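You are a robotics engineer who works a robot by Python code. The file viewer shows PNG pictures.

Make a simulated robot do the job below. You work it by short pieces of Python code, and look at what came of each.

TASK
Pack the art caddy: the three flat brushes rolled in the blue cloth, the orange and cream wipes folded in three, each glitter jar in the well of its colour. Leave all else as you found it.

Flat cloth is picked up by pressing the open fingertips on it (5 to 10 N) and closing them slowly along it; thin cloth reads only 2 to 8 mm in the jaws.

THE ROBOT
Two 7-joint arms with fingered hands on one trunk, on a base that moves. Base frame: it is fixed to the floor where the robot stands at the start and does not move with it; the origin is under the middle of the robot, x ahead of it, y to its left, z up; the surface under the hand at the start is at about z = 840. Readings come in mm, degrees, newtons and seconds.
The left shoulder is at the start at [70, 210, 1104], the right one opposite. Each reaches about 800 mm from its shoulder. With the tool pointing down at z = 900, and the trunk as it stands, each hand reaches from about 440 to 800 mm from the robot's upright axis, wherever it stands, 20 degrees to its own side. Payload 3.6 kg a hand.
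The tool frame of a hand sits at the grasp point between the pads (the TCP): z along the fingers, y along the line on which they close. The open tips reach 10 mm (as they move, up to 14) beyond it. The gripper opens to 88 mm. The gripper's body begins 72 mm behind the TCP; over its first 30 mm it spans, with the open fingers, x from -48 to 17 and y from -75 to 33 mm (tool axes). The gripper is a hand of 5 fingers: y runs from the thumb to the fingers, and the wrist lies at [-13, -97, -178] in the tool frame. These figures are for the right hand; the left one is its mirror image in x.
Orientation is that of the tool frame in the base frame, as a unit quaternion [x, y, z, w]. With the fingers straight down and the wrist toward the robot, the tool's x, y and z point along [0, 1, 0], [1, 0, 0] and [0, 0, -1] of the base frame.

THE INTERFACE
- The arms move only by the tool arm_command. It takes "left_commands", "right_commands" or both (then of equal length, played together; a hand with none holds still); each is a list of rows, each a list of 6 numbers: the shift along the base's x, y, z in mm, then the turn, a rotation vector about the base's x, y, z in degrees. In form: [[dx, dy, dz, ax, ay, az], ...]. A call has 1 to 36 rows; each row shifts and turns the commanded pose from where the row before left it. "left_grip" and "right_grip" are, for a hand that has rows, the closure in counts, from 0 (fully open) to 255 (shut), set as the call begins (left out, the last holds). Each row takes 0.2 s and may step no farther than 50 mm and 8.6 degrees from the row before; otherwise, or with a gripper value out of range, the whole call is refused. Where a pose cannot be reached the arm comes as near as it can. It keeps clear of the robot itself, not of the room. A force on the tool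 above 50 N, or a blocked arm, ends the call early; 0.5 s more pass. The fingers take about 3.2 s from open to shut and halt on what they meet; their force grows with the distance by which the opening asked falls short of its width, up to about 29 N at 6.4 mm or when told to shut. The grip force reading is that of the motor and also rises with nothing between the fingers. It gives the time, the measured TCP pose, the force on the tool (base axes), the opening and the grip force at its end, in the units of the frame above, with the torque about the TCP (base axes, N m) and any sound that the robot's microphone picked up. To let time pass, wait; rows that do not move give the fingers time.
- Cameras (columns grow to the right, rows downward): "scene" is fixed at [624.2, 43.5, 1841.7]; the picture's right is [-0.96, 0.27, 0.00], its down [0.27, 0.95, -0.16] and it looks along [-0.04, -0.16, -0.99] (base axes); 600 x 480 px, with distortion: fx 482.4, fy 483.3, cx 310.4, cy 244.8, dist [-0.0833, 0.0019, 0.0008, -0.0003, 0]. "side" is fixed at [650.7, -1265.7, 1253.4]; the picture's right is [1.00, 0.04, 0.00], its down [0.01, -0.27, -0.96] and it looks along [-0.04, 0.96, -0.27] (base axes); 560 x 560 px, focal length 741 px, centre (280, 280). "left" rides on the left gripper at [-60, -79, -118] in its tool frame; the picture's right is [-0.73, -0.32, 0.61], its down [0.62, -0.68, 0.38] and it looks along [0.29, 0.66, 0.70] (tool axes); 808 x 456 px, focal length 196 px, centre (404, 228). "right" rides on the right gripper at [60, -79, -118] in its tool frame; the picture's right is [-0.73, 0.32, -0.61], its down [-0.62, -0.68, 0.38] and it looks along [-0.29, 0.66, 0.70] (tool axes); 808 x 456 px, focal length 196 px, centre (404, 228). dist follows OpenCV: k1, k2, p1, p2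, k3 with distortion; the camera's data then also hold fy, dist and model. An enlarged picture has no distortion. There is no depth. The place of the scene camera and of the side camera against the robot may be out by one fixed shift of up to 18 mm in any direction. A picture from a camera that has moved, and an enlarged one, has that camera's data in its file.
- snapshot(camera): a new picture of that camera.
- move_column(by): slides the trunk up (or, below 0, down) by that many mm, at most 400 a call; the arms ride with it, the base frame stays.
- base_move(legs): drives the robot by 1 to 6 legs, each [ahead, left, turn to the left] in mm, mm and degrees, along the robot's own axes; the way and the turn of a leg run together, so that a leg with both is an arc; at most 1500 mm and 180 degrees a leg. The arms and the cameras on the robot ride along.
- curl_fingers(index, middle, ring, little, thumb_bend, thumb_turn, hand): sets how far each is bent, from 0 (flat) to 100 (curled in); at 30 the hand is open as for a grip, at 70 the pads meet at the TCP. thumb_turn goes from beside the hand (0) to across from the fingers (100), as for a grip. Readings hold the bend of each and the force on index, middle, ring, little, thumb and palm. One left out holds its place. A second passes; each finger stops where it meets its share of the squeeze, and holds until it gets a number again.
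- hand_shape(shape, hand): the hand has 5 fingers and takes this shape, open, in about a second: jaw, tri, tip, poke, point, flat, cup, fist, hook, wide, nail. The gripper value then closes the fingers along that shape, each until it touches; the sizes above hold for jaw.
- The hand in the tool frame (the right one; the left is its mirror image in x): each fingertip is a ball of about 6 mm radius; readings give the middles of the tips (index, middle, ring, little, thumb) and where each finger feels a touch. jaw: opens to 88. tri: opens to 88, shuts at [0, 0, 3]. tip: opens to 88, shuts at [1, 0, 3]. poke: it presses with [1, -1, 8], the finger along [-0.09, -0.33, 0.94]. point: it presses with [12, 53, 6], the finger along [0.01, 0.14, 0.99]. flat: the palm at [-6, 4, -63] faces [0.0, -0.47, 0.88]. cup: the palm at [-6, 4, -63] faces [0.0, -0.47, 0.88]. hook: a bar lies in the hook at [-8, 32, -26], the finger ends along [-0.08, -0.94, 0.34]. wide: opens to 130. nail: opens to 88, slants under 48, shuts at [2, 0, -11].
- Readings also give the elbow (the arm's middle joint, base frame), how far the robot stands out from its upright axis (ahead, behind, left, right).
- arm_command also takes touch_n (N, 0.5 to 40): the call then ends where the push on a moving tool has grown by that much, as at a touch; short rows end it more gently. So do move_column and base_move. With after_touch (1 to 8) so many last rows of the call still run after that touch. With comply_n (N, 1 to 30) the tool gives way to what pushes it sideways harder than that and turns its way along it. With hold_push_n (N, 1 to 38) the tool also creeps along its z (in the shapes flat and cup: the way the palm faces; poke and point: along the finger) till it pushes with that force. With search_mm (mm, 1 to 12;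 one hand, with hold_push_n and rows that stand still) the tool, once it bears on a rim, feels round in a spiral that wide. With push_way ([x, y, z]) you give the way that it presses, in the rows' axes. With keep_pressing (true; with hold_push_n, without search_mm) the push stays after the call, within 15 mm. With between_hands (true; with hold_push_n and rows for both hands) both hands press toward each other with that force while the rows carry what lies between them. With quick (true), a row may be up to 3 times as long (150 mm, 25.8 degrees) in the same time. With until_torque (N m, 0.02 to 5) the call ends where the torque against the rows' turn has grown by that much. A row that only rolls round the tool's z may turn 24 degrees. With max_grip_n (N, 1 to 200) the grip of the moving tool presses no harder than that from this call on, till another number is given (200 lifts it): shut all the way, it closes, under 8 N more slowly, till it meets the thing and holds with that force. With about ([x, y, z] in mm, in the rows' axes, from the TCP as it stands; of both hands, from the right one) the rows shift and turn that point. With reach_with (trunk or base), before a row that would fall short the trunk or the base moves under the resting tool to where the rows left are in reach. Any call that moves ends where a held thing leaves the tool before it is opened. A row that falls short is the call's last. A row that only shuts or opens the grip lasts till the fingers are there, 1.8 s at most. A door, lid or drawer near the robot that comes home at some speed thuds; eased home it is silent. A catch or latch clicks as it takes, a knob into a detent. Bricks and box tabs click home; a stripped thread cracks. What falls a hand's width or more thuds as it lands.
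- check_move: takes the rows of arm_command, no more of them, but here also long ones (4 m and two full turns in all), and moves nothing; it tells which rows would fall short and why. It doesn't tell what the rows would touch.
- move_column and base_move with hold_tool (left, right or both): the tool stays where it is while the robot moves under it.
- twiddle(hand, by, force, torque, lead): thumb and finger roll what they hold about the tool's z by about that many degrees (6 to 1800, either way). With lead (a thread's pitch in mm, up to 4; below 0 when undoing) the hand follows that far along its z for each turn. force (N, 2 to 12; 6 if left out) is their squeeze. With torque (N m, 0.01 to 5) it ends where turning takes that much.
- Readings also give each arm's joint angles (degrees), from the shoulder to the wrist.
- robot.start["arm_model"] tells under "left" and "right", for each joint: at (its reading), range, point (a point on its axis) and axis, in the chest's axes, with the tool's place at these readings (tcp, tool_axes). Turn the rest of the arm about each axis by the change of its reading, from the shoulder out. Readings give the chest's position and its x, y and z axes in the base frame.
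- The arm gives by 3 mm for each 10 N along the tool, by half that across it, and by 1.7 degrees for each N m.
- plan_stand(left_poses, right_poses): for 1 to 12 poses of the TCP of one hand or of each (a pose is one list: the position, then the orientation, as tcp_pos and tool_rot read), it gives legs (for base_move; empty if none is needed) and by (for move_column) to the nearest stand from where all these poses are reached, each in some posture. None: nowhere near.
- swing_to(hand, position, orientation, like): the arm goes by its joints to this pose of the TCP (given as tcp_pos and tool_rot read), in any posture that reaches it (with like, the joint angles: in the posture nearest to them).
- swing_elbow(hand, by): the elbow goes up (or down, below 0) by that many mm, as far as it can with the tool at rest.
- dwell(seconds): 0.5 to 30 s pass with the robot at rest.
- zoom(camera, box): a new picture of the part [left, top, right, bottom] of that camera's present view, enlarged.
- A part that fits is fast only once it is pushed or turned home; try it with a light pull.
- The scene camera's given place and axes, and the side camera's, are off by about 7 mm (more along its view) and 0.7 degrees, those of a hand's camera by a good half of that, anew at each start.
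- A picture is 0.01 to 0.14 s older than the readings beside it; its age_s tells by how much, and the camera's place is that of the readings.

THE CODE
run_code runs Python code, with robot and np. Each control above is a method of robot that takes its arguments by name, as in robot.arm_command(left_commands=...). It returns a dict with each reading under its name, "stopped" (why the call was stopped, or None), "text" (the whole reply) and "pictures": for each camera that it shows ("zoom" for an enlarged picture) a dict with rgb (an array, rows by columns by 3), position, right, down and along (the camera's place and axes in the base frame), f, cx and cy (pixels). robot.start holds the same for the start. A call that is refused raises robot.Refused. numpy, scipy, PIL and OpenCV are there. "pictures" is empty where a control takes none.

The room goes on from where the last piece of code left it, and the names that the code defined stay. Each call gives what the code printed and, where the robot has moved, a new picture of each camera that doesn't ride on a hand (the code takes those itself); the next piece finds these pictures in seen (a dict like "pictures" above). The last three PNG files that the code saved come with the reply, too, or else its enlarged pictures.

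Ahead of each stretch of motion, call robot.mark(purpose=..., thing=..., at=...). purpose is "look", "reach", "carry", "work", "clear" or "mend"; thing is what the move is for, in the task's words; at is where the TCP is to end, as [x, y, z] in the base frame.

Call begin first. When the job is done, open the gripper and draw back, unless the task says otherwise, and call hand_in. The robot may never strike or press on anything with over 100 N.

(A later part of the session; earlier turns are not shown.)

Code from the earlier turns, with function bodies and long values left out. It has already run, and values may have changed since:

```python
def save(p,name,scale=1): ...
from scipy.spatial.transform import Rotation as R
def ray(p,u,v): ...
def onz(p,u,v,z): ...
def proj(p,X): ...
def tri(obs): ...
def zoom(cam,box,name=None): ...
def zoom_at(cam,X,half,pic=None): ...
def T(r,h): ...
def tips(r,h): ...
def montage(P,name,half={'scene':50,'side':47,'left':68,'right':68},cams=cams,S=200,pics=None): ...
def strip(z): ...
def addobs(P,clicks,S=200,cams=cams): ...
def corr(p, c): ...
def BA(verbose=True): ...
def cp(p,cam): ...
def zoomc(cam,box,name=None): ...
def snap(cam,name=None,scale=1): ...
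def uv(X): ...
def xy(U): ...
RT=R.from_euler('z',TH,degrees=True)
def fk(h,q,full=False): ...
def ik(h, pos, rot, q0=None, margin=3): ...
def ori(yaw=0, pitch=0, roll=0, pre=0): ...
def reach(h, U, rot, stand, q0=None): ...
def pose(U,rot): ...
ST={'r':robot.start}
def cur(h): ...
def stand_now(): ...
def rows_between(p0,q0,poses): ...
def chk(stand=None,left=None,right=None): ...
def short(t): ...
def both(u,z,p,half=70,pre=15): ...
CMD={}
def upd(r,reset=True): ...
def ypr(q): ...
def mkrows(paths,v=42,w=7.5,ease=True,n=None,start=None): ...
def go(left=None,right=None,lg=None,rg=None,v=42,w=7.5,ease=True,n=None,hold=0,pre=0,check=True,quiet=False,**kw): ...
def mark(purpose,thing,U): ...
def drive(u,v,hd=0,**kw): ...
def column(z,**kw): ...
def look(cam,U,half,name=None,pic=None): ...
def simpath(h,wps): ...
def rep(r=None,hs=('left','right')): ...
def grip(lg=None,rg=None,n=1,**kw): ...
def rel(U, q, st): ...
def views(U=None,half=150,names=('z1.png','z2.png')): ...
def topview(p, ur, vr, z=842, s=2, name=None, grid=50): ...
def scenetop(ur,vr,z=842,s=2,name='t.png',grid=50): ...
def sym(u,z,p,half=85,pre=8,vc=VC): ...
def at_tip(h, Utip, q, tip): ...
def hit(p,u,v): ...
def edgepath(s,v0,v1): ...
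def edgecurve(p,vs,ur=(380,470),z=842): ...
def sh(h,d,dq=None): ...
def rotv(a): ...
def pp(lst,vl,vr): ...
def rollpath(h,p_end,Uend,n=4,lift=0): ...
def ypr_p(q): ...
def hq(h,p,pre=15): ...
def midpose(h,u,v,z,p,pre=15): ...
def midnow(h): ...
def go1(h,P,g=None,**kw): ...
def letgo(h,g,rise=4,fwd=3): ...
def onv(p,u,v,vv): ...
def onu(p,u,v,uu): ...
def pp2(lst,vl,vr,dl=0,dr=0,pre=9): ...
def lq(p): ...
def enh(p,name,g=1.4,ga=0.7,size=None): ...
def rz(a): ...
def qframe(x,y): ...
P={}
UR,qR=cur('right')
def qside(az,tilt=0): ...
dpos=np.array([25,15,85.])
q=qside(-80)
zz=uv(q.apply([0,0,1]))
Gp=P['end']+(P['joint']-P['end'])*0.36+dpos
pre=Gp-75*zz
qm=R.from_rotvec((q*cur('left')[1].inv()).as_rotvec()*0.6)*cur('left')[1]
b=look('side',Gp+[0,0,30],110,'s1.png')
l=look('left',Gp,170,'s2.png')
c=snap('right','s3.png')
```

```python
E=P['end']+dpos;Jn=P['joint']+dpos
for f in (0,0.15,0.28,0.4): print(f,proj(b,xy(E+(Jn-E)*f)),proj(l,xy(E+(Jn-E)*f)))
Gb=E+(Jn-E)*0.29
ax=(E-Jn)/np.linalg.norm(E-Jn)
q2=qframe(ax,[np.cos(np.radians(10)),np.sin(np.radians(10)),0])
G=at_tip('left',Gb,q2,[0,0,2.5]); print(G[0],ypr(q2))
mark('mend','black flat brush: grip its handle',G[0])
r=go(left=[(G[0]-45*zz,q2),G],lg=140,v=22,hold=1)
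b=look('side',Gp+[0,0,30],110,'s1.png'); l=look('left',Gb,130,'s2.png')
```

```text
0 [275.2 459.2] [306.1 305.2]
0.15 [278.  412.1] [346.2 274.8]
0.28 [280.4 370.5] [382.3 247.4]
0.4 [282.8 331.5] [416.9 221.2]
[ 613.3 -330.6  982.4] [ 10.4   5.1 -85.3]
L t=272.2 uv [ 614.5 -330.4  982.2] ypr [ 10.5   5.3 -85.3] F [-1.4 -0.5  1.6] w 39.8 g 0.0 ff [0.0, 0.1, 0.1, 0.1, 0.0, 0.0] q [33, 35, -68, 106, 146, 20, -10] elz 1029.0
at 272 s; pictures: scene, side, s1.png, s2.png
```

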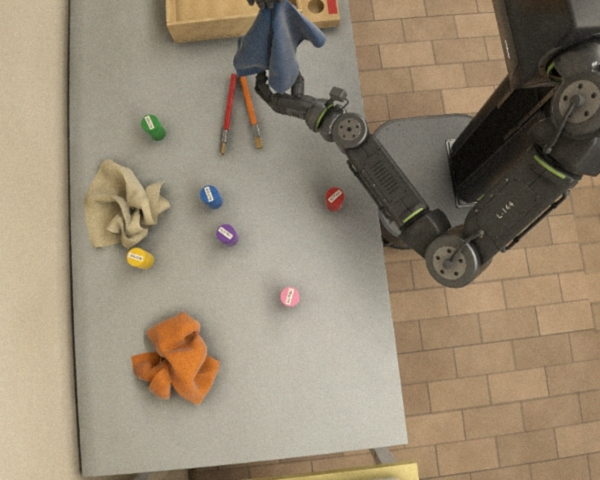

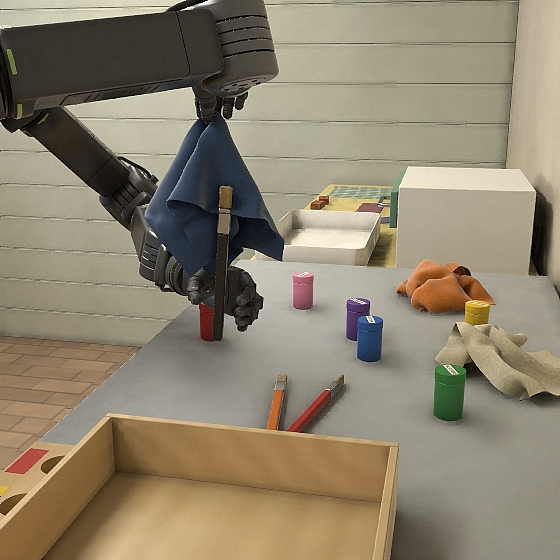

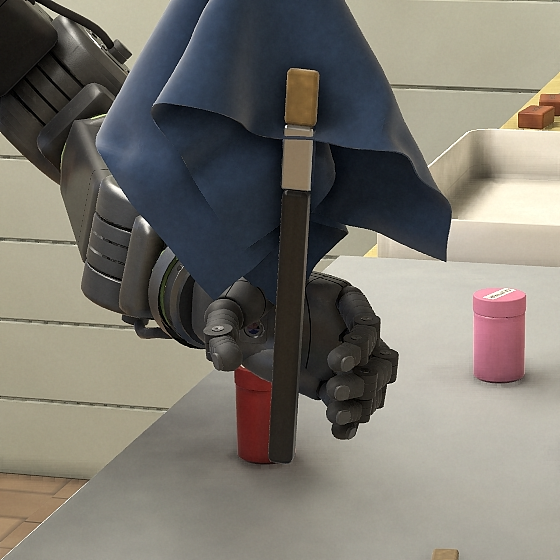

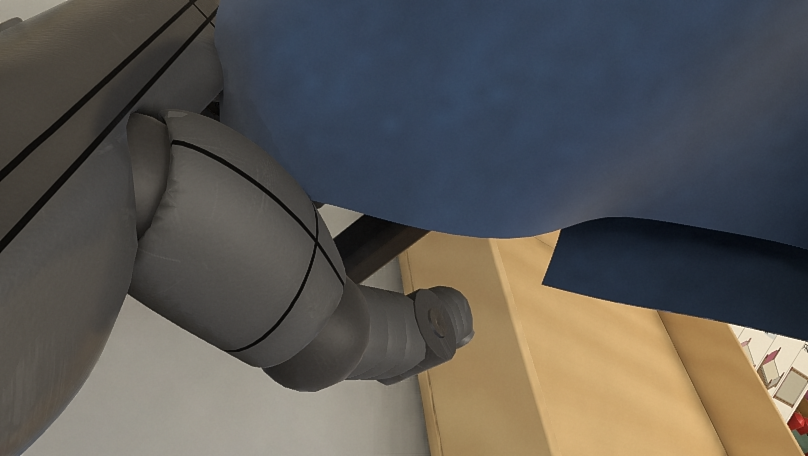

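```python
def line3(obs):
    # obs: [(pic,(x1,y1),(x2,y2)),...] two planes -> point and direction in uv
    N=[];D=[]
    for p,a1,a2 in obs:
        o,d1=ray(p,*a1);_,d2=ray(p,*a2);n=np.cross(d1,d2);n/=np.linalg.norm(n);N.append(n);D.append(n@o)
    N=np.array(N);dd=np.cross(N[0],N[1]);dd/=np.linalg.norm(dd)
    X=np.linalg.lstsq(N,np.array(D),rcond=None)[0]
    return uv(X),uv(dd)
X,dd=line3([(b,(295,200),(283,455)),(l,(398,223),(342,270))])
U,q=cur('left'); t=(U-X)@dd; C=X+t*dd; print(C,dd, q.inv().apply(xy(C-U)))
```

```text
[ 616.5 -332.   982.1] [-0.1 -0.  -1. ] [-0.3  1.6  1.9]
at 272 s; pictures: none, as the robot has not moved
```

```python
grip(lg=255,n=5,max_grip_n=15)
U,q=CMD['left']
def about(U,q,C,rot): # rot in uv axes
    return C+rot.apply(U-C), RT*rot*RT.inv()*q
def rx(a): return R.from_euler('x',a,degrees=True)
def ry(a): return R.from_euler('y',a,degrees=True)
U1,q1=about(U,q,Jn,rx(20)); U2,q2=about(U,q,Jn,rx(35))
print(U1,U2,ypr(q2))
mark('mend','black flat brush: draw it out of the hem',U2+[0,0,-40])
UR,qR=CMD['right']
r=go(left=[(U1+[0,0,-10],q1),(U2+[0,0,-40],q2)],right=[(UR+[0,0,0],qR),(UR+[0,0,25],qR)],v=18,w=6,hold=2)
b=look('side',Gp+[0,0,60],140,'s1.png'); l=snap('left','s2.png')
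```

```text
>> left_mean force [-1.73, -0.49, 1.83]
  >> left_touch [[-6.2, 4.2, 3.0], [8.5, 1.5, 2.9], [23.3, -1.9, 1.4], None, [-1.3, -10.5, 3.0]]
  >> right_mean force [1.36, 0.52, -0.53]
L t=275.0 uv [ 614.6 -330.3  982.2] ypr [ 10.5   5.3 -85.2] F [-1.7 -0.6  2.2] w 3.4 g 15.3 ff [9.1, 3.7, 2.8, 0.0, 15.7, 0.1] q [33, 35, -68, 106, 146, 20, -10] elz 1029.0
[ 613.3 -292.1  992.6] [ 613.3 -266.8 1008.7] [ 11.4  -1.8 -51. ]
  >> left_mean force [-0.51, 0.14, 0.62]
  >> left_touch [[-5.7, 4.0, 3.7], [9.0, 1.3, 3.0], [23.4, -1.6, 0.5], None, [-1.0, -8.3, 2.4]]
  >> right_mean force [1.63, 0.77, -0.2]
L t=277.4 uv [ 615.1 -265.6  967.8] ypr [ 11.8  -1.4 -51.1] F [-0.5 -0.8  0.8] w 3.1 g 14.6 ff [10.1, 3.3, 2.4, 0.1, 15.6, 0.1] q [104, 27, -145, 118, 164, 47, 13] elz 1290.0
R t=277.4 uv [ 601.8 -319.4 1225.7] ypr [112.2 -42.   -0.4] F [ 1.6  1.1 -0.4] w 0.0 g 21.6 ff [0.0, 0.0, 0.1, 0.0, 0.1, 0.1] q [89, 36, -79, 77, -18, 74, 103] elz 1247.0
at 278 s; pictures: scene, side, s1.png, s2.png
```

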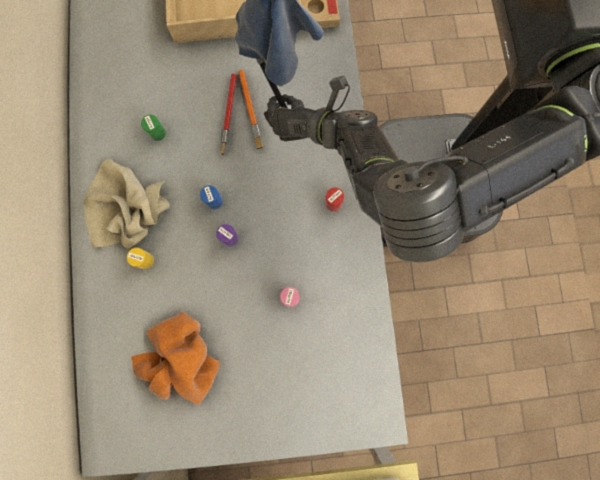

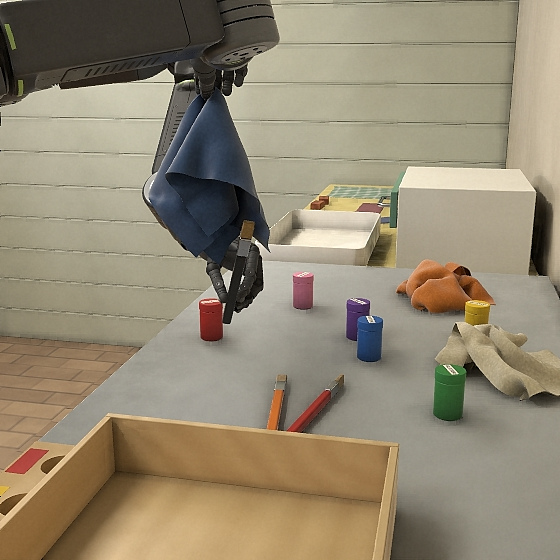

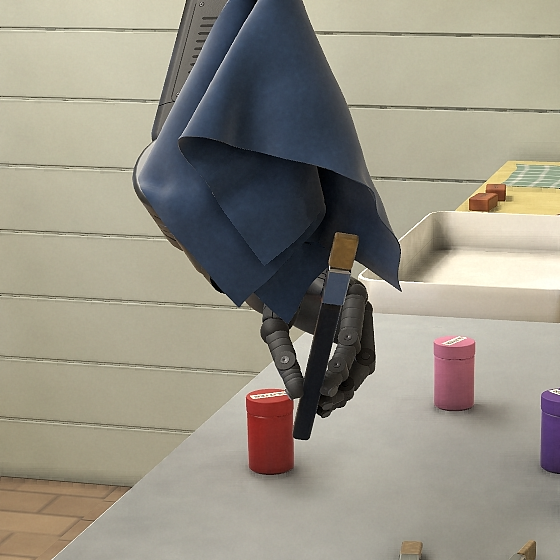

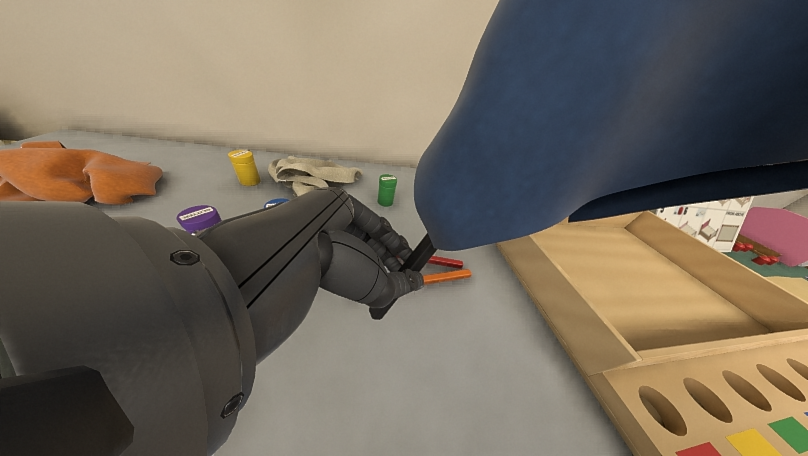

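```python
l=zoomc('left',[340,215,480,335],'s2.png'); a=look('scene',[640,-310,1000],60,'s1.png')
t=scenetop((560,860),(-460,-140),846,3,'s3.png')
```

```text
at 279 s; pictures: s2.png, s1.png, s3.png
```

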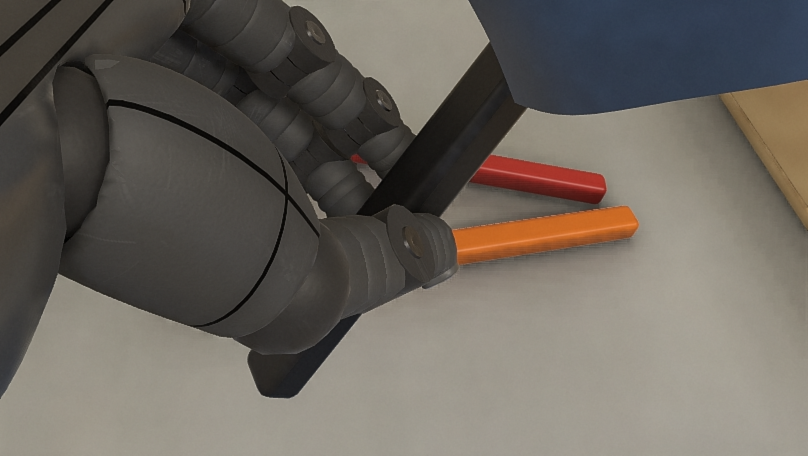

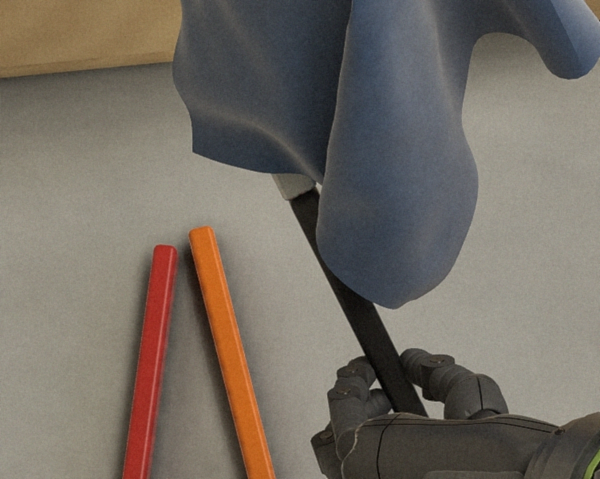

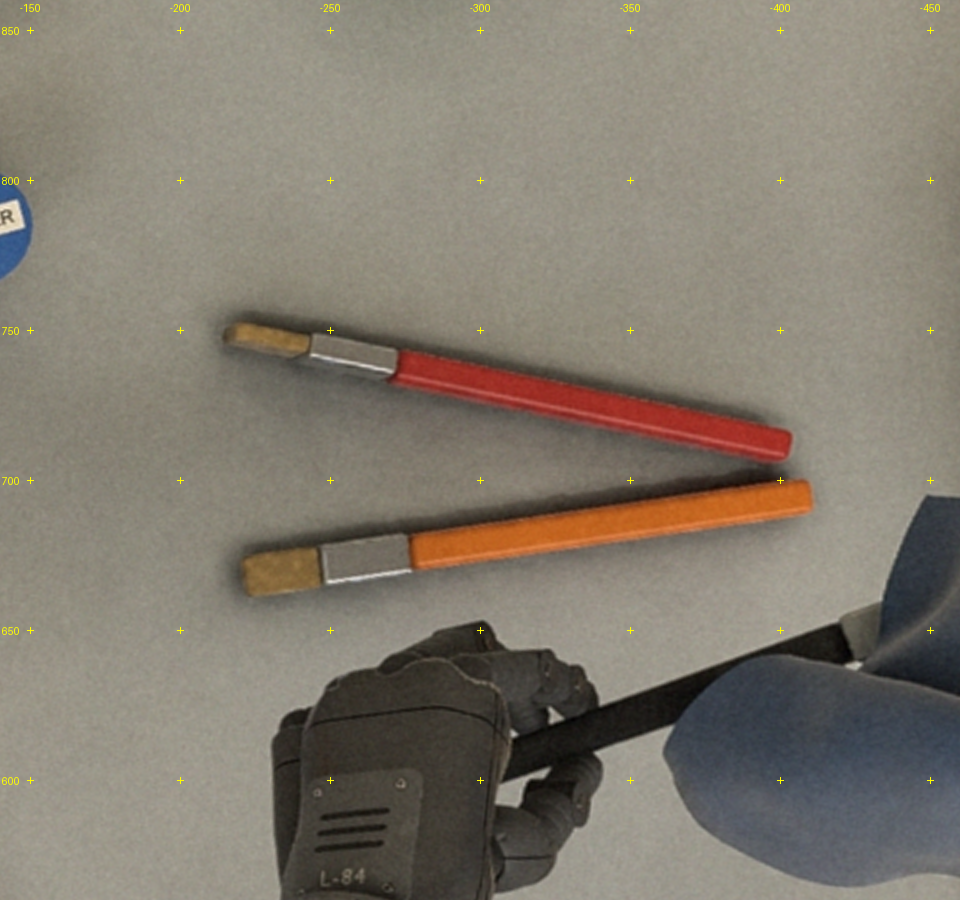

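```python
Xe,e1=tri([(b,302,437),(l,272,388)]);Xj,e2=tri([(b,332,305),(a,303,197)])
Xe=uv(Xe);Xj=uv(Xj);print(Xe,e1,Xj,e2,np.linalg.norm(Xe-Xj))
U,q=cur('left'); te=q.inv().apply(xy(Xe-U)); tj=q.inv().apply(xy(Xj-U)); print(te,tj)
axt=(te-tj)/np.linalg.norm(te-tj); print(axt, np.degrees(np.arctan2(axt[1],axt[0])),np.degrees(np.arcsin(axt[2])))
t0=te-axt*te[0]/axt[0]; print('at x=0',t0,'dist to end',np.linalg.norm(te-t0))
```

```text
[ 597.2 -245.3  926.9] [1.3044226508356696, 1.304422650835431] [ 637.8 -309.6 1034.7] [0.5020991735118037, 0.5020991735115427] 131.89588363605182
[ 46.3 -14.3   7.2] [-81.8  14.9  -4.6]
[ 1.  -0.2  0.1] -12.833203599226314 5.124154759315743
at x=0 [ 0.  -3.8  2.9] dist to end 47.68126882941625
at 279 s; pictures: none, as the robot has not moved
```

```python
def q_align(axt,want=(0,1,0)):
    # tool orientation (near straight down) with tool direction axt along want (uv)
    a=np.array(axt,float);zt=np.array([0,0,1.]);zt-=a*(a@zt);zt/=np.linalg.norm(zt);yt=np.cross(zt,a)
    w=np.array(want,float);zw=np.array([0,0,-1.]);yw=np.cross(zw,w)
    return RT*R.from_matrix(np.stack([w,yw,zw],1)@np.stack([a,yt,zt],1).T)
qL=q_align(axt); print(ypr(qL))
def PB(u,z): return at_tip('left',[u,-263,z],qL,t0)
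print(PB(636,849)[0])
tp=np.array(ST['r']['left_fingertips']); print([np.round(uv(qL.apply(x)),1) for x in tp])
UR,qR=CMD['right']; URn=np.array([570,-450,1200.]); qRn=ori(25,-42)
print(short(chk(left=[PB(630,900),PB(636,849),PB(755,849)],right=[(UR,qR),(URn,qRn),(URn,qRn)])))
```

```text
[-12.8   1.1   5. ]
[ 639.7 -264.1  851.9]
[array([ 5.4, -5.4, -4. ]), array([ 6.7,  8.5, -2.1]), array([ 7.1, 21.7,  0.5]), array([ 8.6, 34. , 13.1]), array([-12.9,   0.7,  -3.8])]
left hand would fall short: row 1, 2, 3 (row 1: joint 3, 5 at its end (1 is at the shoulder); short by 62.0 mm and 57.0 degrees; another posture of the arm reaches the la | right hand would fall short: row 2, 3 (row 2: joint 4 at its end (1 is at the shoulder); short by 9.0 mm and 6.0 degrees; the last pose is in reach with the trunk moved b
at 279 s; pictures: scene, side
```

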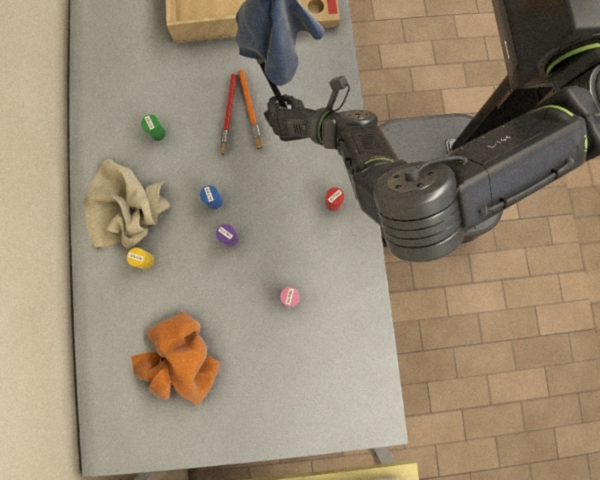

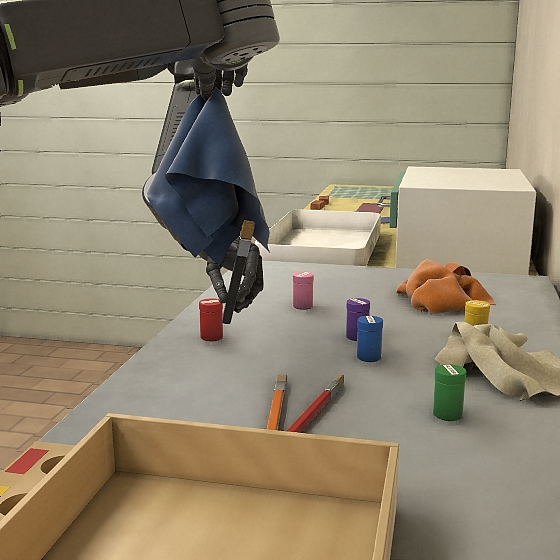

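```python
from scipy.optimize import least_squares
AM=robot.start['arm_model']
def chestT(st=None):
    s=ST['r']; return np.array(s['chest position'],float),np.array(s['chest axes'],float).T
print(ST['r']['chest position'],ST['r']['chest axes'])
def fk(h,qd,pts=False):
    m=AM[h];Rm=R.identity();t=np.zeros(3);P=[]
    for i in range(7):
        ax=np.array(m['axis'][i],float);ax/=np.linalg.norm(ax);p=np.array(m['point'][i],float)
        P.append(Rm.apply(p)+t)
        r=R.from_rotvec(ax*np.radians(qd[i]-m['at'][i]))
        t=t+Rm.apply(p-r.apply(p));Rm=Rm*r
    c,A=chestT();Ac=R.from_matrix(A)
    X=c+Ac.apply(Rm.apply(m['tcp'])+t);q=Ac*Rm*R.from_matrix(np.array(m['tool_axes']).T)
    if pts: return uv(X),q,[uv(c+Ac.apply(p)) for p in P]
    return uv(X),q
for h in('left','right'):
    U,q=fk(h,ST['r'][h+'_joint angles']);print(U,ypr(q),cur(h)[0],ypr(cur(h)[1]))
def ik(h,U,q,like,wl=0.02):
    lo,hi=np.array(AM[h]['range']).T
    def f(x):
        a,b=fk(h,x);return np.r_[a-U,3*np.degrees((b*q.inv()).as_rotvec()),wl*(x-like)]
    s=least_squares(f,np.clip(like,lo+1,hi-1),bounds=(lo,hi));return s.x,np.linalg.norm(s.fun[:6])
q0=np.array(ST['r']['left_joint angles'],float)
Ut=np.array([625,-255,935.])
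for like in ([90,30,-105,90,70,-55,65],[80,25,-90,90,90,-60,50],[100,25,-115,95,70,-50,60]):
    x,e=ik('left',Ut,qL,np.array(like,float));print(np.round(x),round(e,2))
    for s in np.linspace(0,1,6):
        U,q,Pp=fk('left',q0+(x-q0)*s,True); tip=U+uv(q.apply(t0-axt*142)); print('  ',np.round(U),np.round(ypr(q)),'tip',np.round(tip),'wr',np.round(Pp[5]))
```

```text
[59.9, -305.5, 1246.2] [[0.9841, -0.1775, -0.0034], [0.1775, 0.9841, 0.0002], [0.0033, -0.0008, 1.0]]
[ 613.1 -265.1  969.3] [ 11.7  -1.5 -51.2] [ 615.1 -265.6  967.8] [ 11.8  -1.4 -51.1]
[ 599.2 -318.6 1227.7] [112.2 -42.   -0.6] [ 601.8 -319.4 1225.7] [112.2 -42.   -0.4]
[  86.   26. -110.  106.   42.  -66.   83.] 0.01
   [ 613. -265.  969.] [ 12.  -1. -51.] tip [ 653. -337. 1084.] wr [ 486. -142. 1068.]
   [ 542. -341.  983.] [-14.   5. -58.] tip [ 563. -413. 1102.] wr [ 495. -166. 1074.]
   [ 483. -356.  968.] [-34.  11. -53.] tip [ 482. -445. 1077.] wr [ 504. -189. 1081.]
   [ 478. -332.  934.] [-40.  17. -37.] tip [ 450. -446. 1013.] wr [ 513. -208. 1091.]
   [ 534. -295.  912.] [-31.  16. -14.] tip [ 500. -428.  946.] wr [ 523. -225. 1102.]
   [ 625. -255.  935.] [-13.   1.   5.] tip [ 621. -396.  932.] wr [ 533. -237. 1115.]
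[  78.   28. -100.  106.   38.  -72.   76.] 0.02
   [ 613. -265.  969.] [ 12.  -1. -51.] tip [ 653. -337. 1084.] wr [ 486. -142. 1068.]
   [ 535. -349.  984.] [-16.   5. -59.] tip [ 554. -420. 1105.] wr [ 493. -171. 1072.]
   [ 473. -366.  972.] [-37.   9. -54.] tip [ 465. -452. 1084.] wr [ 500. -197. 1080.]
   [ 470. -344.  938.] [-44.  14. -38.] tip [ 434. -453. 1020.] wr [ 509. -217. 1090.]
   [ 532. -307.  915.] [-34.  14. -15.] tip [ 490. -437.  951.] wr [ 520. -230. 1102.]
   [ 625. -255.  935.] [-13.   1.   5.] tip [ 621. -396.  932.] wr [ 533. -237. 1115.]
[  92.   23. -117.  106.   44.  -62.   87.] 0.01
   [ 613. -265.  969.] [ 12.  -1. -51.] tip [ 653. -337. 1084.] wr [ 486. -142. 1068.]
   [ 546. -337.  982.] [-13.   5. -58.] tip [ 569. -409. 1101.] wr [ 496. -164. 1074.]
   [ 489. -350.  966.] [-32.  12. -53.] tip [ 491. -441. 1074.] wr [ 506. -184. 1082.]
   [ 482. -325.  933.] [-38.  19. -36.] tip [ 461. -442. 1009.] wr [ 515. -204. 1092.]
   [ 535. -288.  912.] [-29.  17. -13.] tip [ 506. -423.  943.] wr [ 524. -222. 1103.]
   [ 625. -255.  935.] [-13.   1.   5.] tip [ 621. -396.  932.] wr [ 533. -237. 1115.]
at 279 s; pictures: none, as the robot has not moved
```

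```python
UR,qR=CMD['right']; URn=np.array([720,-450,1240.]); qRn=ori(25,-42)
mark('mend','blue cloth: hold it aside',URn)
r=go(right=[(URn,qRn)],v=30,w=7)
Ut=np.array([628,-260,925.])
x,e=ik('left',Ut,qL,np.array([100,25,-115,95,70,-50,60.]))
mark('mend','black flat brush: lay it by the other two',PB(755,849)[0])
r=upd(robot.swing_to(hand='left',position=xy(Ut).tolist(),orientation=qL.as_quat().tolist(),like=x.tolist()));rep(r)
CMD['right']=(URn,qRn)
print(short(chk(left=[PB(634,870),PB(636,849),PB(755,849)])))
b=look('side',[650,-330,900],110,'s1.png'); l=snap('left','s2.png')
```

```text
>> left_touch [[-5.8, 3.6, 4.4], [8.3, 1.1, 3.5], [22.3, -3.3, 0.7], None, [-1.0, -8.8, 3.3]]
R t=282.2 uv [ 720.7 -449.7 1241. ] ypr [ 25.3 -41.8  -0.3] F [ 0.3  0.2 -0.8] w 0.0 g 21.8 ff [0.1, 0.0, 0.0, 0.0, 0.0, 0.0] q [143, 46, -146, 113, -2, -21, 125] elz 1410.0
Traceback (most recent call last):
  File "code110", line 7, in <module>
    r=upd(robot.swing_to(hand='left',position=xy(Ut).tolist(),orientation=qL.as_quat().tolist(),like=x.tolist()));rep(r)
          ~~~~~~~~~~~~~~^^^^^^^^^^^^^^^^^^^^^^^^^^^^^^^^^^^^^^^^^^^^^^^^^^^^^^^^^^^^^^^^^^^^^^^^^^^^^^^^^^^^^^^^
Refused: it found no way there; nothing moved
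at 282 s; pictures: scene, side
```

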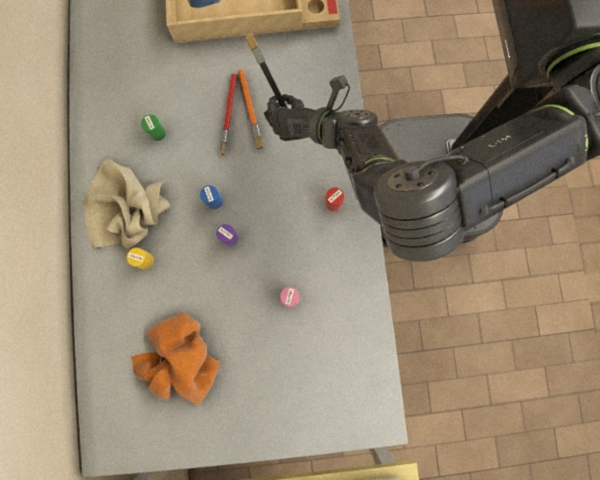

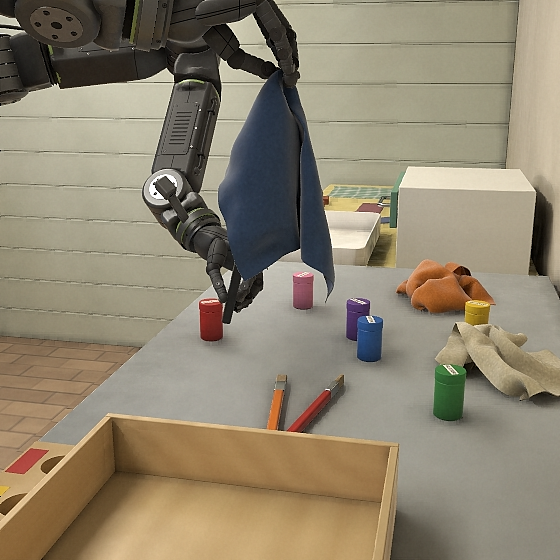

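```python
U0,q0=cur('left')
fin=[PB(634,880),PB(636,849),PB(755,849)]
import itertools
cands=[]
for yaw,pit,rol in [(-20,0,-50),(-40,0,-50),(-40,10,-30),(-60,0,-40),(-60,-20,-20),(-30,20,-40),(-10,25,-50),(-45,20,-45)]:
    for Uv in ([620,-280,965],[560,-310,960],[680,-280,965]):
        t=chk(left=[(np.array(Uv,float),ori(yaw,pit,rol))]+fin)
        cands.append((yaw,pit,rol,Uv,t))
        print(yaw,pit,rol,Uv,short(t)[:130])
```

```text
-20 0 -50 [620, -280, 965] left hand would fall short: row 2, 3, 4 (row 2: joint 3, 5 at its end (1 is at the shoulder); short by 53.0 mm and 35.0 degrees; a
-20 0 -50 [560, -310, 960] left hand would fall short: row 2, 3, 4 (row 2: joint 3, 5 at its end (1 is at the shoulder); short by 74.0 mm and 37.0 degrees; a
-20 0 -50 [680, -280, 965] left hand would fall short: row 2, 3, 4 (row 2: joint 3, 5 at its end (1 is at the shoulder); short by 53.0 mm and 33.0 degrees; a
-40 0 -50 [620, -280, 965] every row is in reach
-40 0 -50 [560, -310, 960] left hand would fall short: row 2, 3, 4 (row 2: joint 3, 5 at its end (1 is at the shoulder); short by 65.0 mm and 34.0 degrees; a
-40 0 -50 [680, -280, 965] every row is in reach
-40 10 -30 [620, -280, 965] every row is in reach
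-40 10 -30 [560, -310, 960] every row is in reach
-40 10 -30 [680, -280, 965] every row is in reach
-60 0 -40 [620, -280, 965] every row is in reach
-60 0 -40 [560, -310, 960] every row is in reach
-60 0 -40 [680, -280, 965] every row is in reach
-60 -20 -20 [620, -280, 965] every row is in reach
-60 -20 -20 [560, -310, 960] every row is in reach
-60 -20 -20 [680, -280, 965] every row is in reach
-30 20 -40 [620, -280, 965] every row is in reach
-30 20 -40 [560, -310, 960] every row is in reach
-30 20 -40 [680, -280, 965] every row is in reach
-10 25 -50 [620, -280, 965] every row is in reach
-10 25 -50 [560, -310, 960] left hand would fall short: row 2, 3, 4 (row 2: joint 3, 5 at its end (1 is at the shoulder); short by 102.0 mm and 52.0 degrees; 
-10 25 -50 [680, -280, 965] every row is in reach
-45 20 -45 [620, -280, 965] every row is in reach
-45 20 -45 [560, -310, 960] every row is in reach
-45 20 -45 [680, -280, 965] every row is in reach
at 284 s; pictures: scene, side
```

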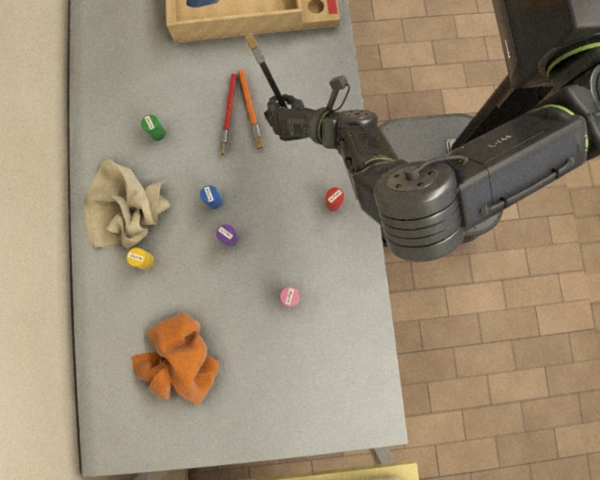

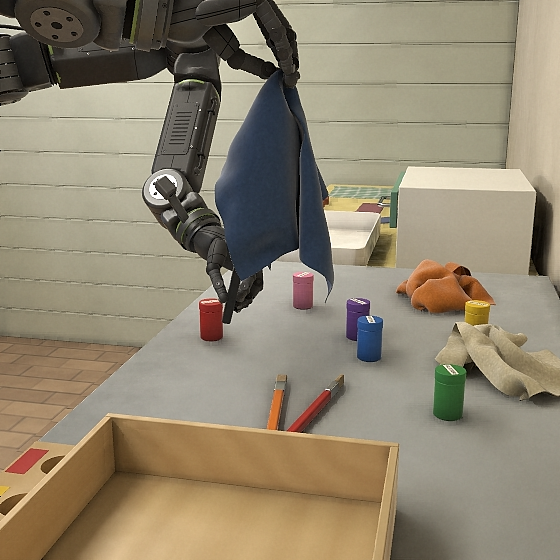

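```python
CMD['left']=cur('left')
r=go(left=[(np.array([615,-275,958.]),ori(-42,12,-32)),PB(628,895),PB(636,862)],v=35,w=7,hold=1)
b=look('side',[650,-330,880],100,'s1.png'); t=scenetop((560,860),(-460,-140),858,2,'s3.png')
```

```text
>> left_touch [[-5.6, 4.1, 3.9], [8.8, 1.5, 2.3], [22.1, -3.0, 1.4], None, [-0.9, -8.5, 3.2]]
L t=287.9 uv [ 639.4 -263.7  865. ] ypr [-12.9   1.    5.1] F [-0.2 -0.3 -0.1] w 3.1 g 14.7 ff [10.1, 3.3, 2.2, 0.0, 15.7, 0.1] q [89, 15, -127, 95, 39, -53, 95] elz 1224.0
at 289 s; pictures: scene, side, s1.png, s3.png
```

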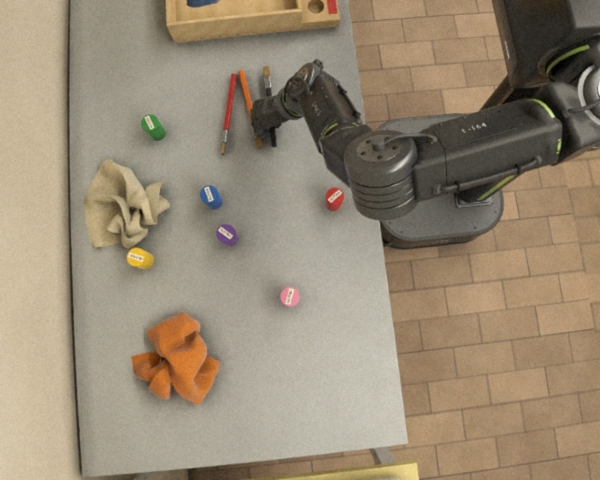

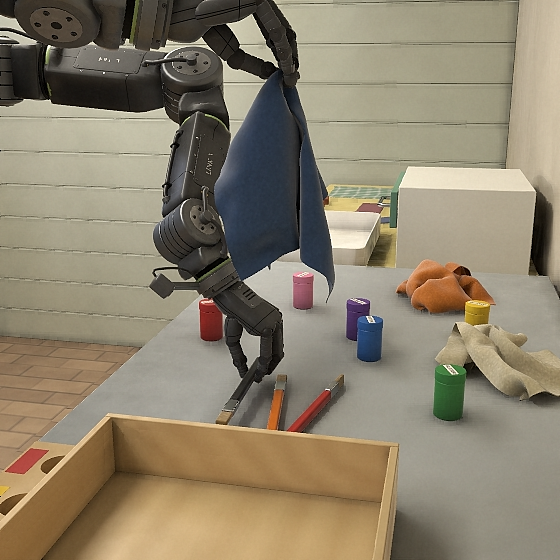

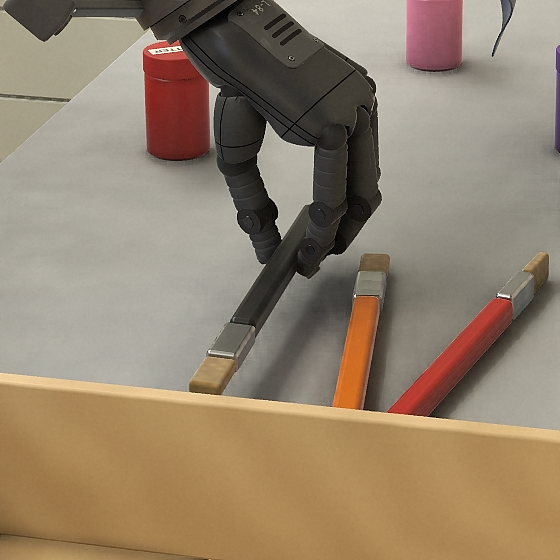

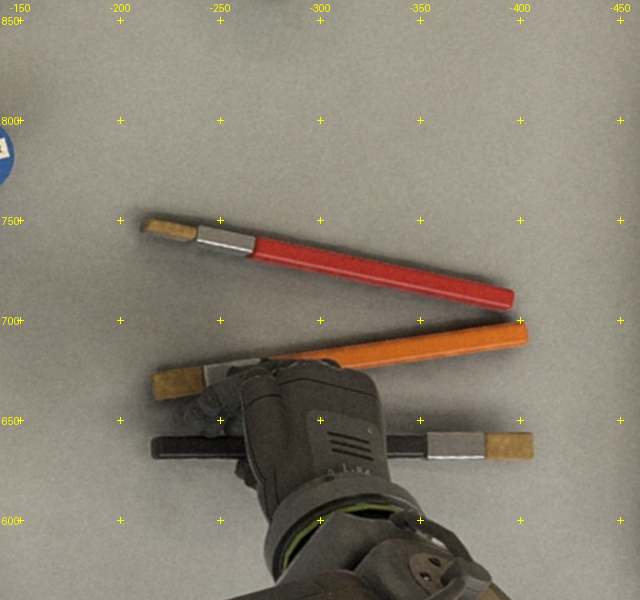

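```python
r=go(left=[PB(637,850),PB(655,848.6),PB(748,848.6)],v=18,hold=1)
mark('clear','black flat brush',PB(742,900)[0])
grip(lg=188,n=2)
r=go(left=[sh('left',[-3,0,22]),sh('left',[-15,10,70])],v=30)
t=scenetop((560,860),(-460,-140),846,2,'s3.png')
b=look('side',[720,-450,1120],150,'s1.png'); l=look('left',[720,-450,1100],200,'s2.png')
```

```text
>> left_touch [[-6.9, 2.4, 3.9], [7.9, 3.9, 3.3], [23.0, -3.1, 0.6], None, [-3.0, -10.2, 3.4]]
L t=291.9 uv [ 751.9 -263.9  851.6] ypr [-12.9   1.    5.1] F [-1.   0.2  0.9] w 2.4 g 14.5 ff [10.2, 5.9, 2.4, 0.1, 16.9, 0.0] q [78, 9, -115, 59, 53, -42, 64] elz 1172.0
  >> left_mean force [-0.6, 0.36, 0.35]
  >> right_mean force [0.5, -0.41, -1.16]
L t=293.6 uv [ 752.1 -263.8  850.8] ypr [-12.9   1.1   5. ] F [-0.2  0.3 -0.7] w 25.8 g 0.0 ff [0.0, 0.0, 0.1, 0.0, 0.0, 0.1] q [78, 9, -115, 59, 53, -42, 64] elz 1172.0
L t=295.0 uv [ 737.1 -253.1  920.8] ypr [-13.    0.9   5. ] F [-0.3 -0.5 -1.2] w 25.5 g 0.1 ff [0.0, 0.0, 0.2, 0.0, 0.1, 0.1] q [87, 16, -114, 76, 55, -49, 66] elz 1220.0
at 295 s; pictures: scene, side, s3.png, s1.png, s2.png
```

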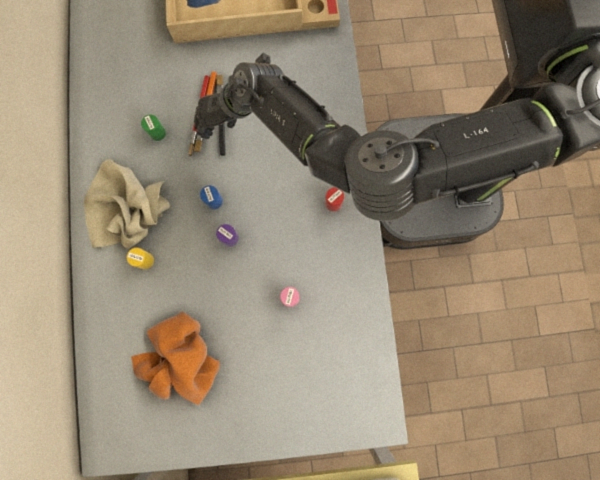

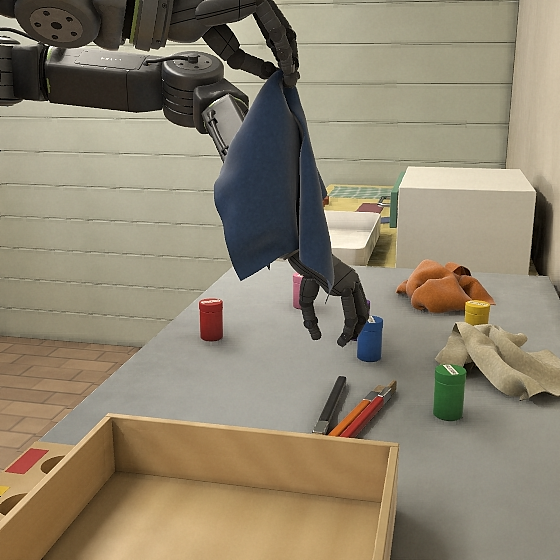

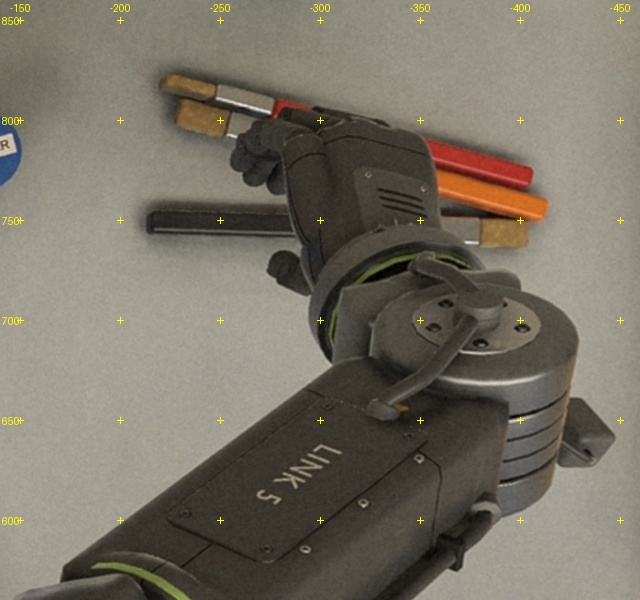

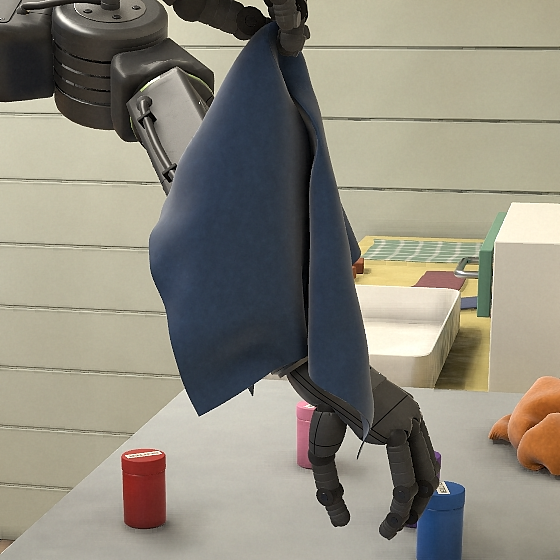

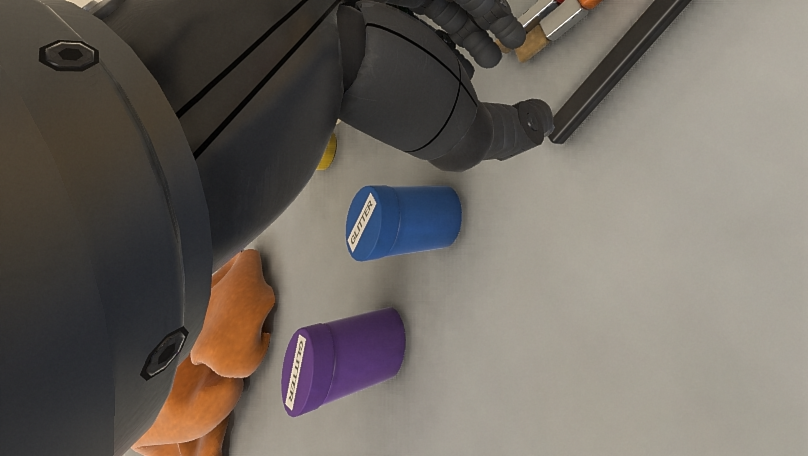

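```python
c=snap('right','s2.png'); l=snap('left','s3.png'); b=look('side',[720,-450,1060],100,'s1.png')
print(robot.start['arm_model']['right']['range'])
```

```text
[[-66.0, 170.0], [-23.0, 147.0], [-147.0, 147.0], [2.0, 144.0], [-164.0, 164.0], [-81.0, 81.0], [-172.0, 172.0]]
at 295 s; pictures: s2.png, s3.png, s1.png
```

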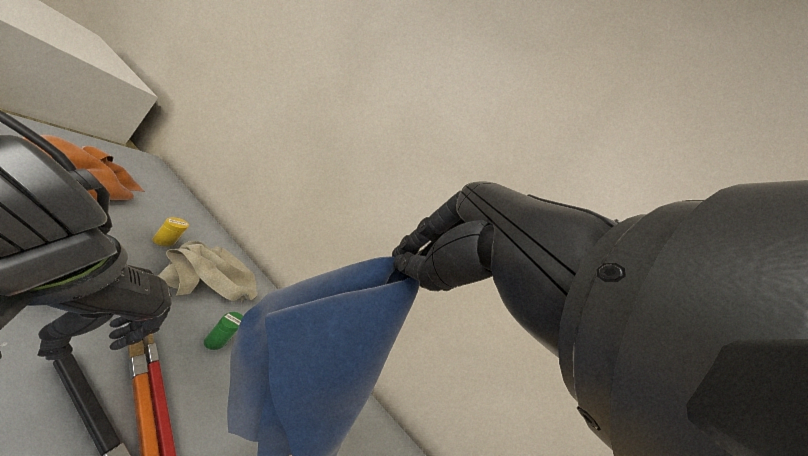

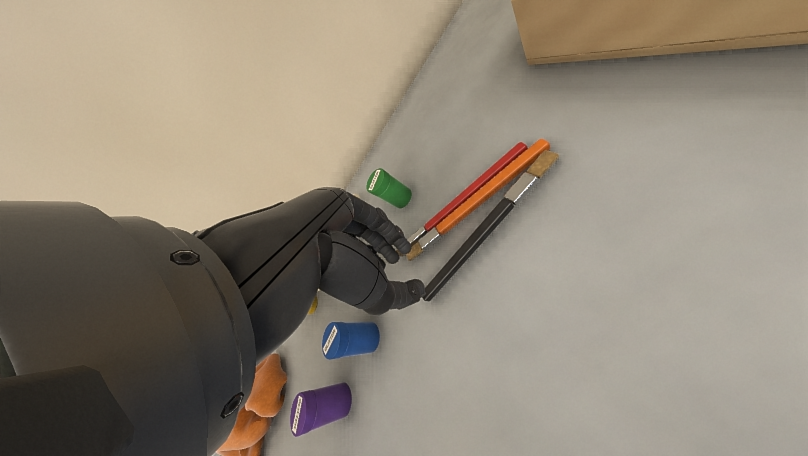

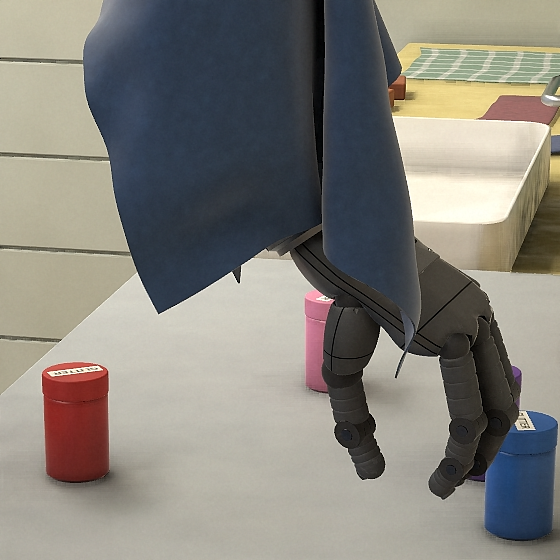

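```python
mark('reach','blue cloth: take a corner',[590,-200,1040])
drive(55,-300,0)
Rt=(np.array([660,-345,1250.]),ori(20,-42)); Lt=(np.array([600,-195,1030.]),ori(-50,-45))
r=go(left=[Lt],right=[Rt],lg=150,v=35,w=7,hold=3)
a=look('scene',[660,-345,1100],70,'s1.png'); b=look('side',[660,-345,1120],130,'s2.png'); l=snap('left','s3.png')
```

```text
stand [  53.8 -297.7   -0.1 1246.5]
L t=296.9 uv [ 680.4 -262.3  921.8] ypr [-13.1   1.    5. ] F [-0.3 -0.2 -0.7] w 25.5 g 0.1 ff [0.0, 0.0, 0.0, 0.0, 0.1, 0.0] q [87, 16, -114, 76, 55, -49, 66] elz 1221.0
R t=296.9 uv [ 663.9 -459.  1240.9] ypr [ 25.1 -41.8  -0.3] F [ 0.5 -0.5 -0.7] w 0.0 g 21.5 ff [0.0, 0.0, 0.0, 0.0, 0.1, 0.0] q [143, 46, -146, 113, -2, -21, 125] elz 1410.0
  >> left_mean force [0.03, -0.28, -0.07]
  >> right_mean force [-0.02, -0.91, -1.15]
L t=300.6 uv [ 599.9 -195.3 1030.2] ypr [-50.  -45.1  -0.2] F [ 0.2 -0.5 -0.1] w 36.4 g 0.1 ff [0.0, 0.0, 0.1, 0.1, 0.0, 0.0] q [52, 59, -72, 109, -14, 1, 81] elz 1141.0
R t=300.6 uv [ 660.4 -344.7 1250.3] ypr [ 20.4 -42.1  -0.3] F [ 0.3 -1.1 -1. ] w 0.0 g 21.8 ff [0.0, 0.1, 0.1, 0.1, 0.0, 0.0] q [130, 34, -125, 114, 22, -43, 107] elz 1405.0
at 301 s; pictures: scene, side, s1.png, s2.png, s3.png
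```

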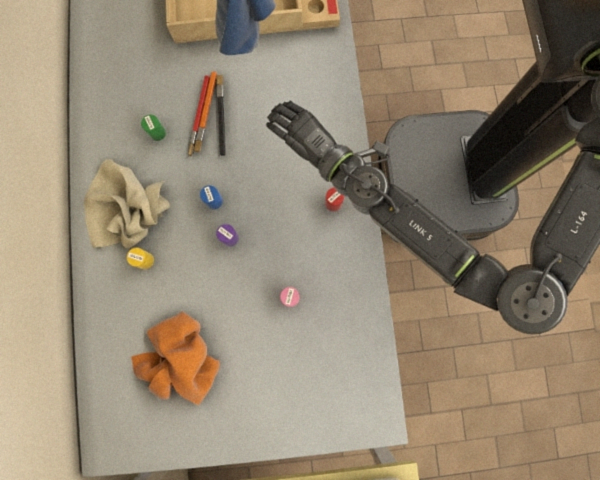

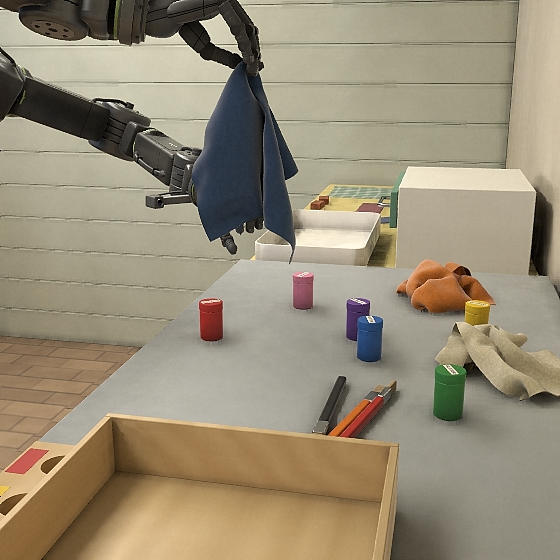

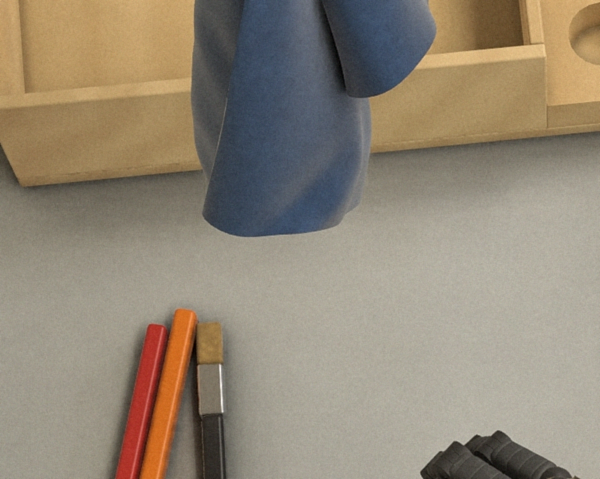

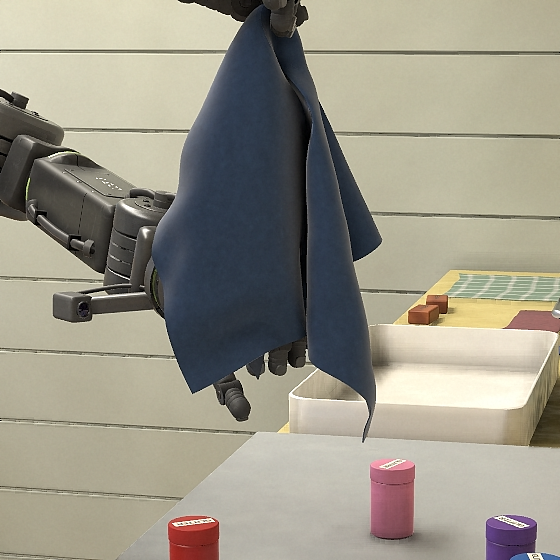

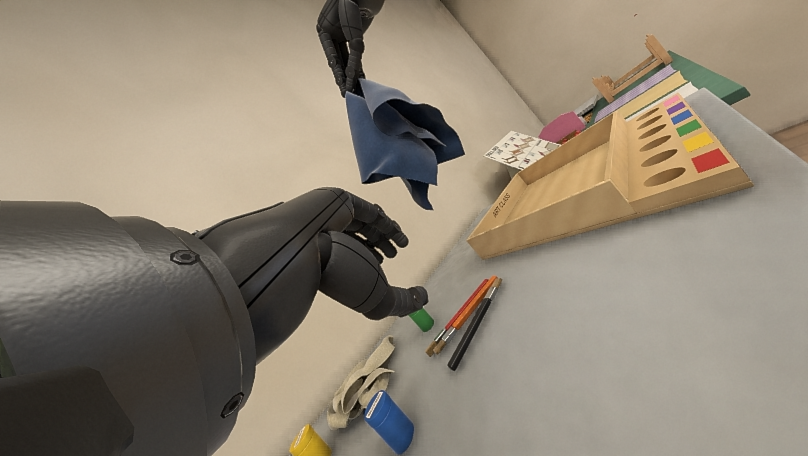

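```python
l=zoomc('left',[320,65,500,225]);enh(l,'s1.png'); l2=zoomc('left',[610,80,770,200],'s2.png'); b=look('side',[660,-345,1090],90);enh(b,'s3.png')
```

```text
at 301 s; pictures: s1.png, s2.png, s3.png
```

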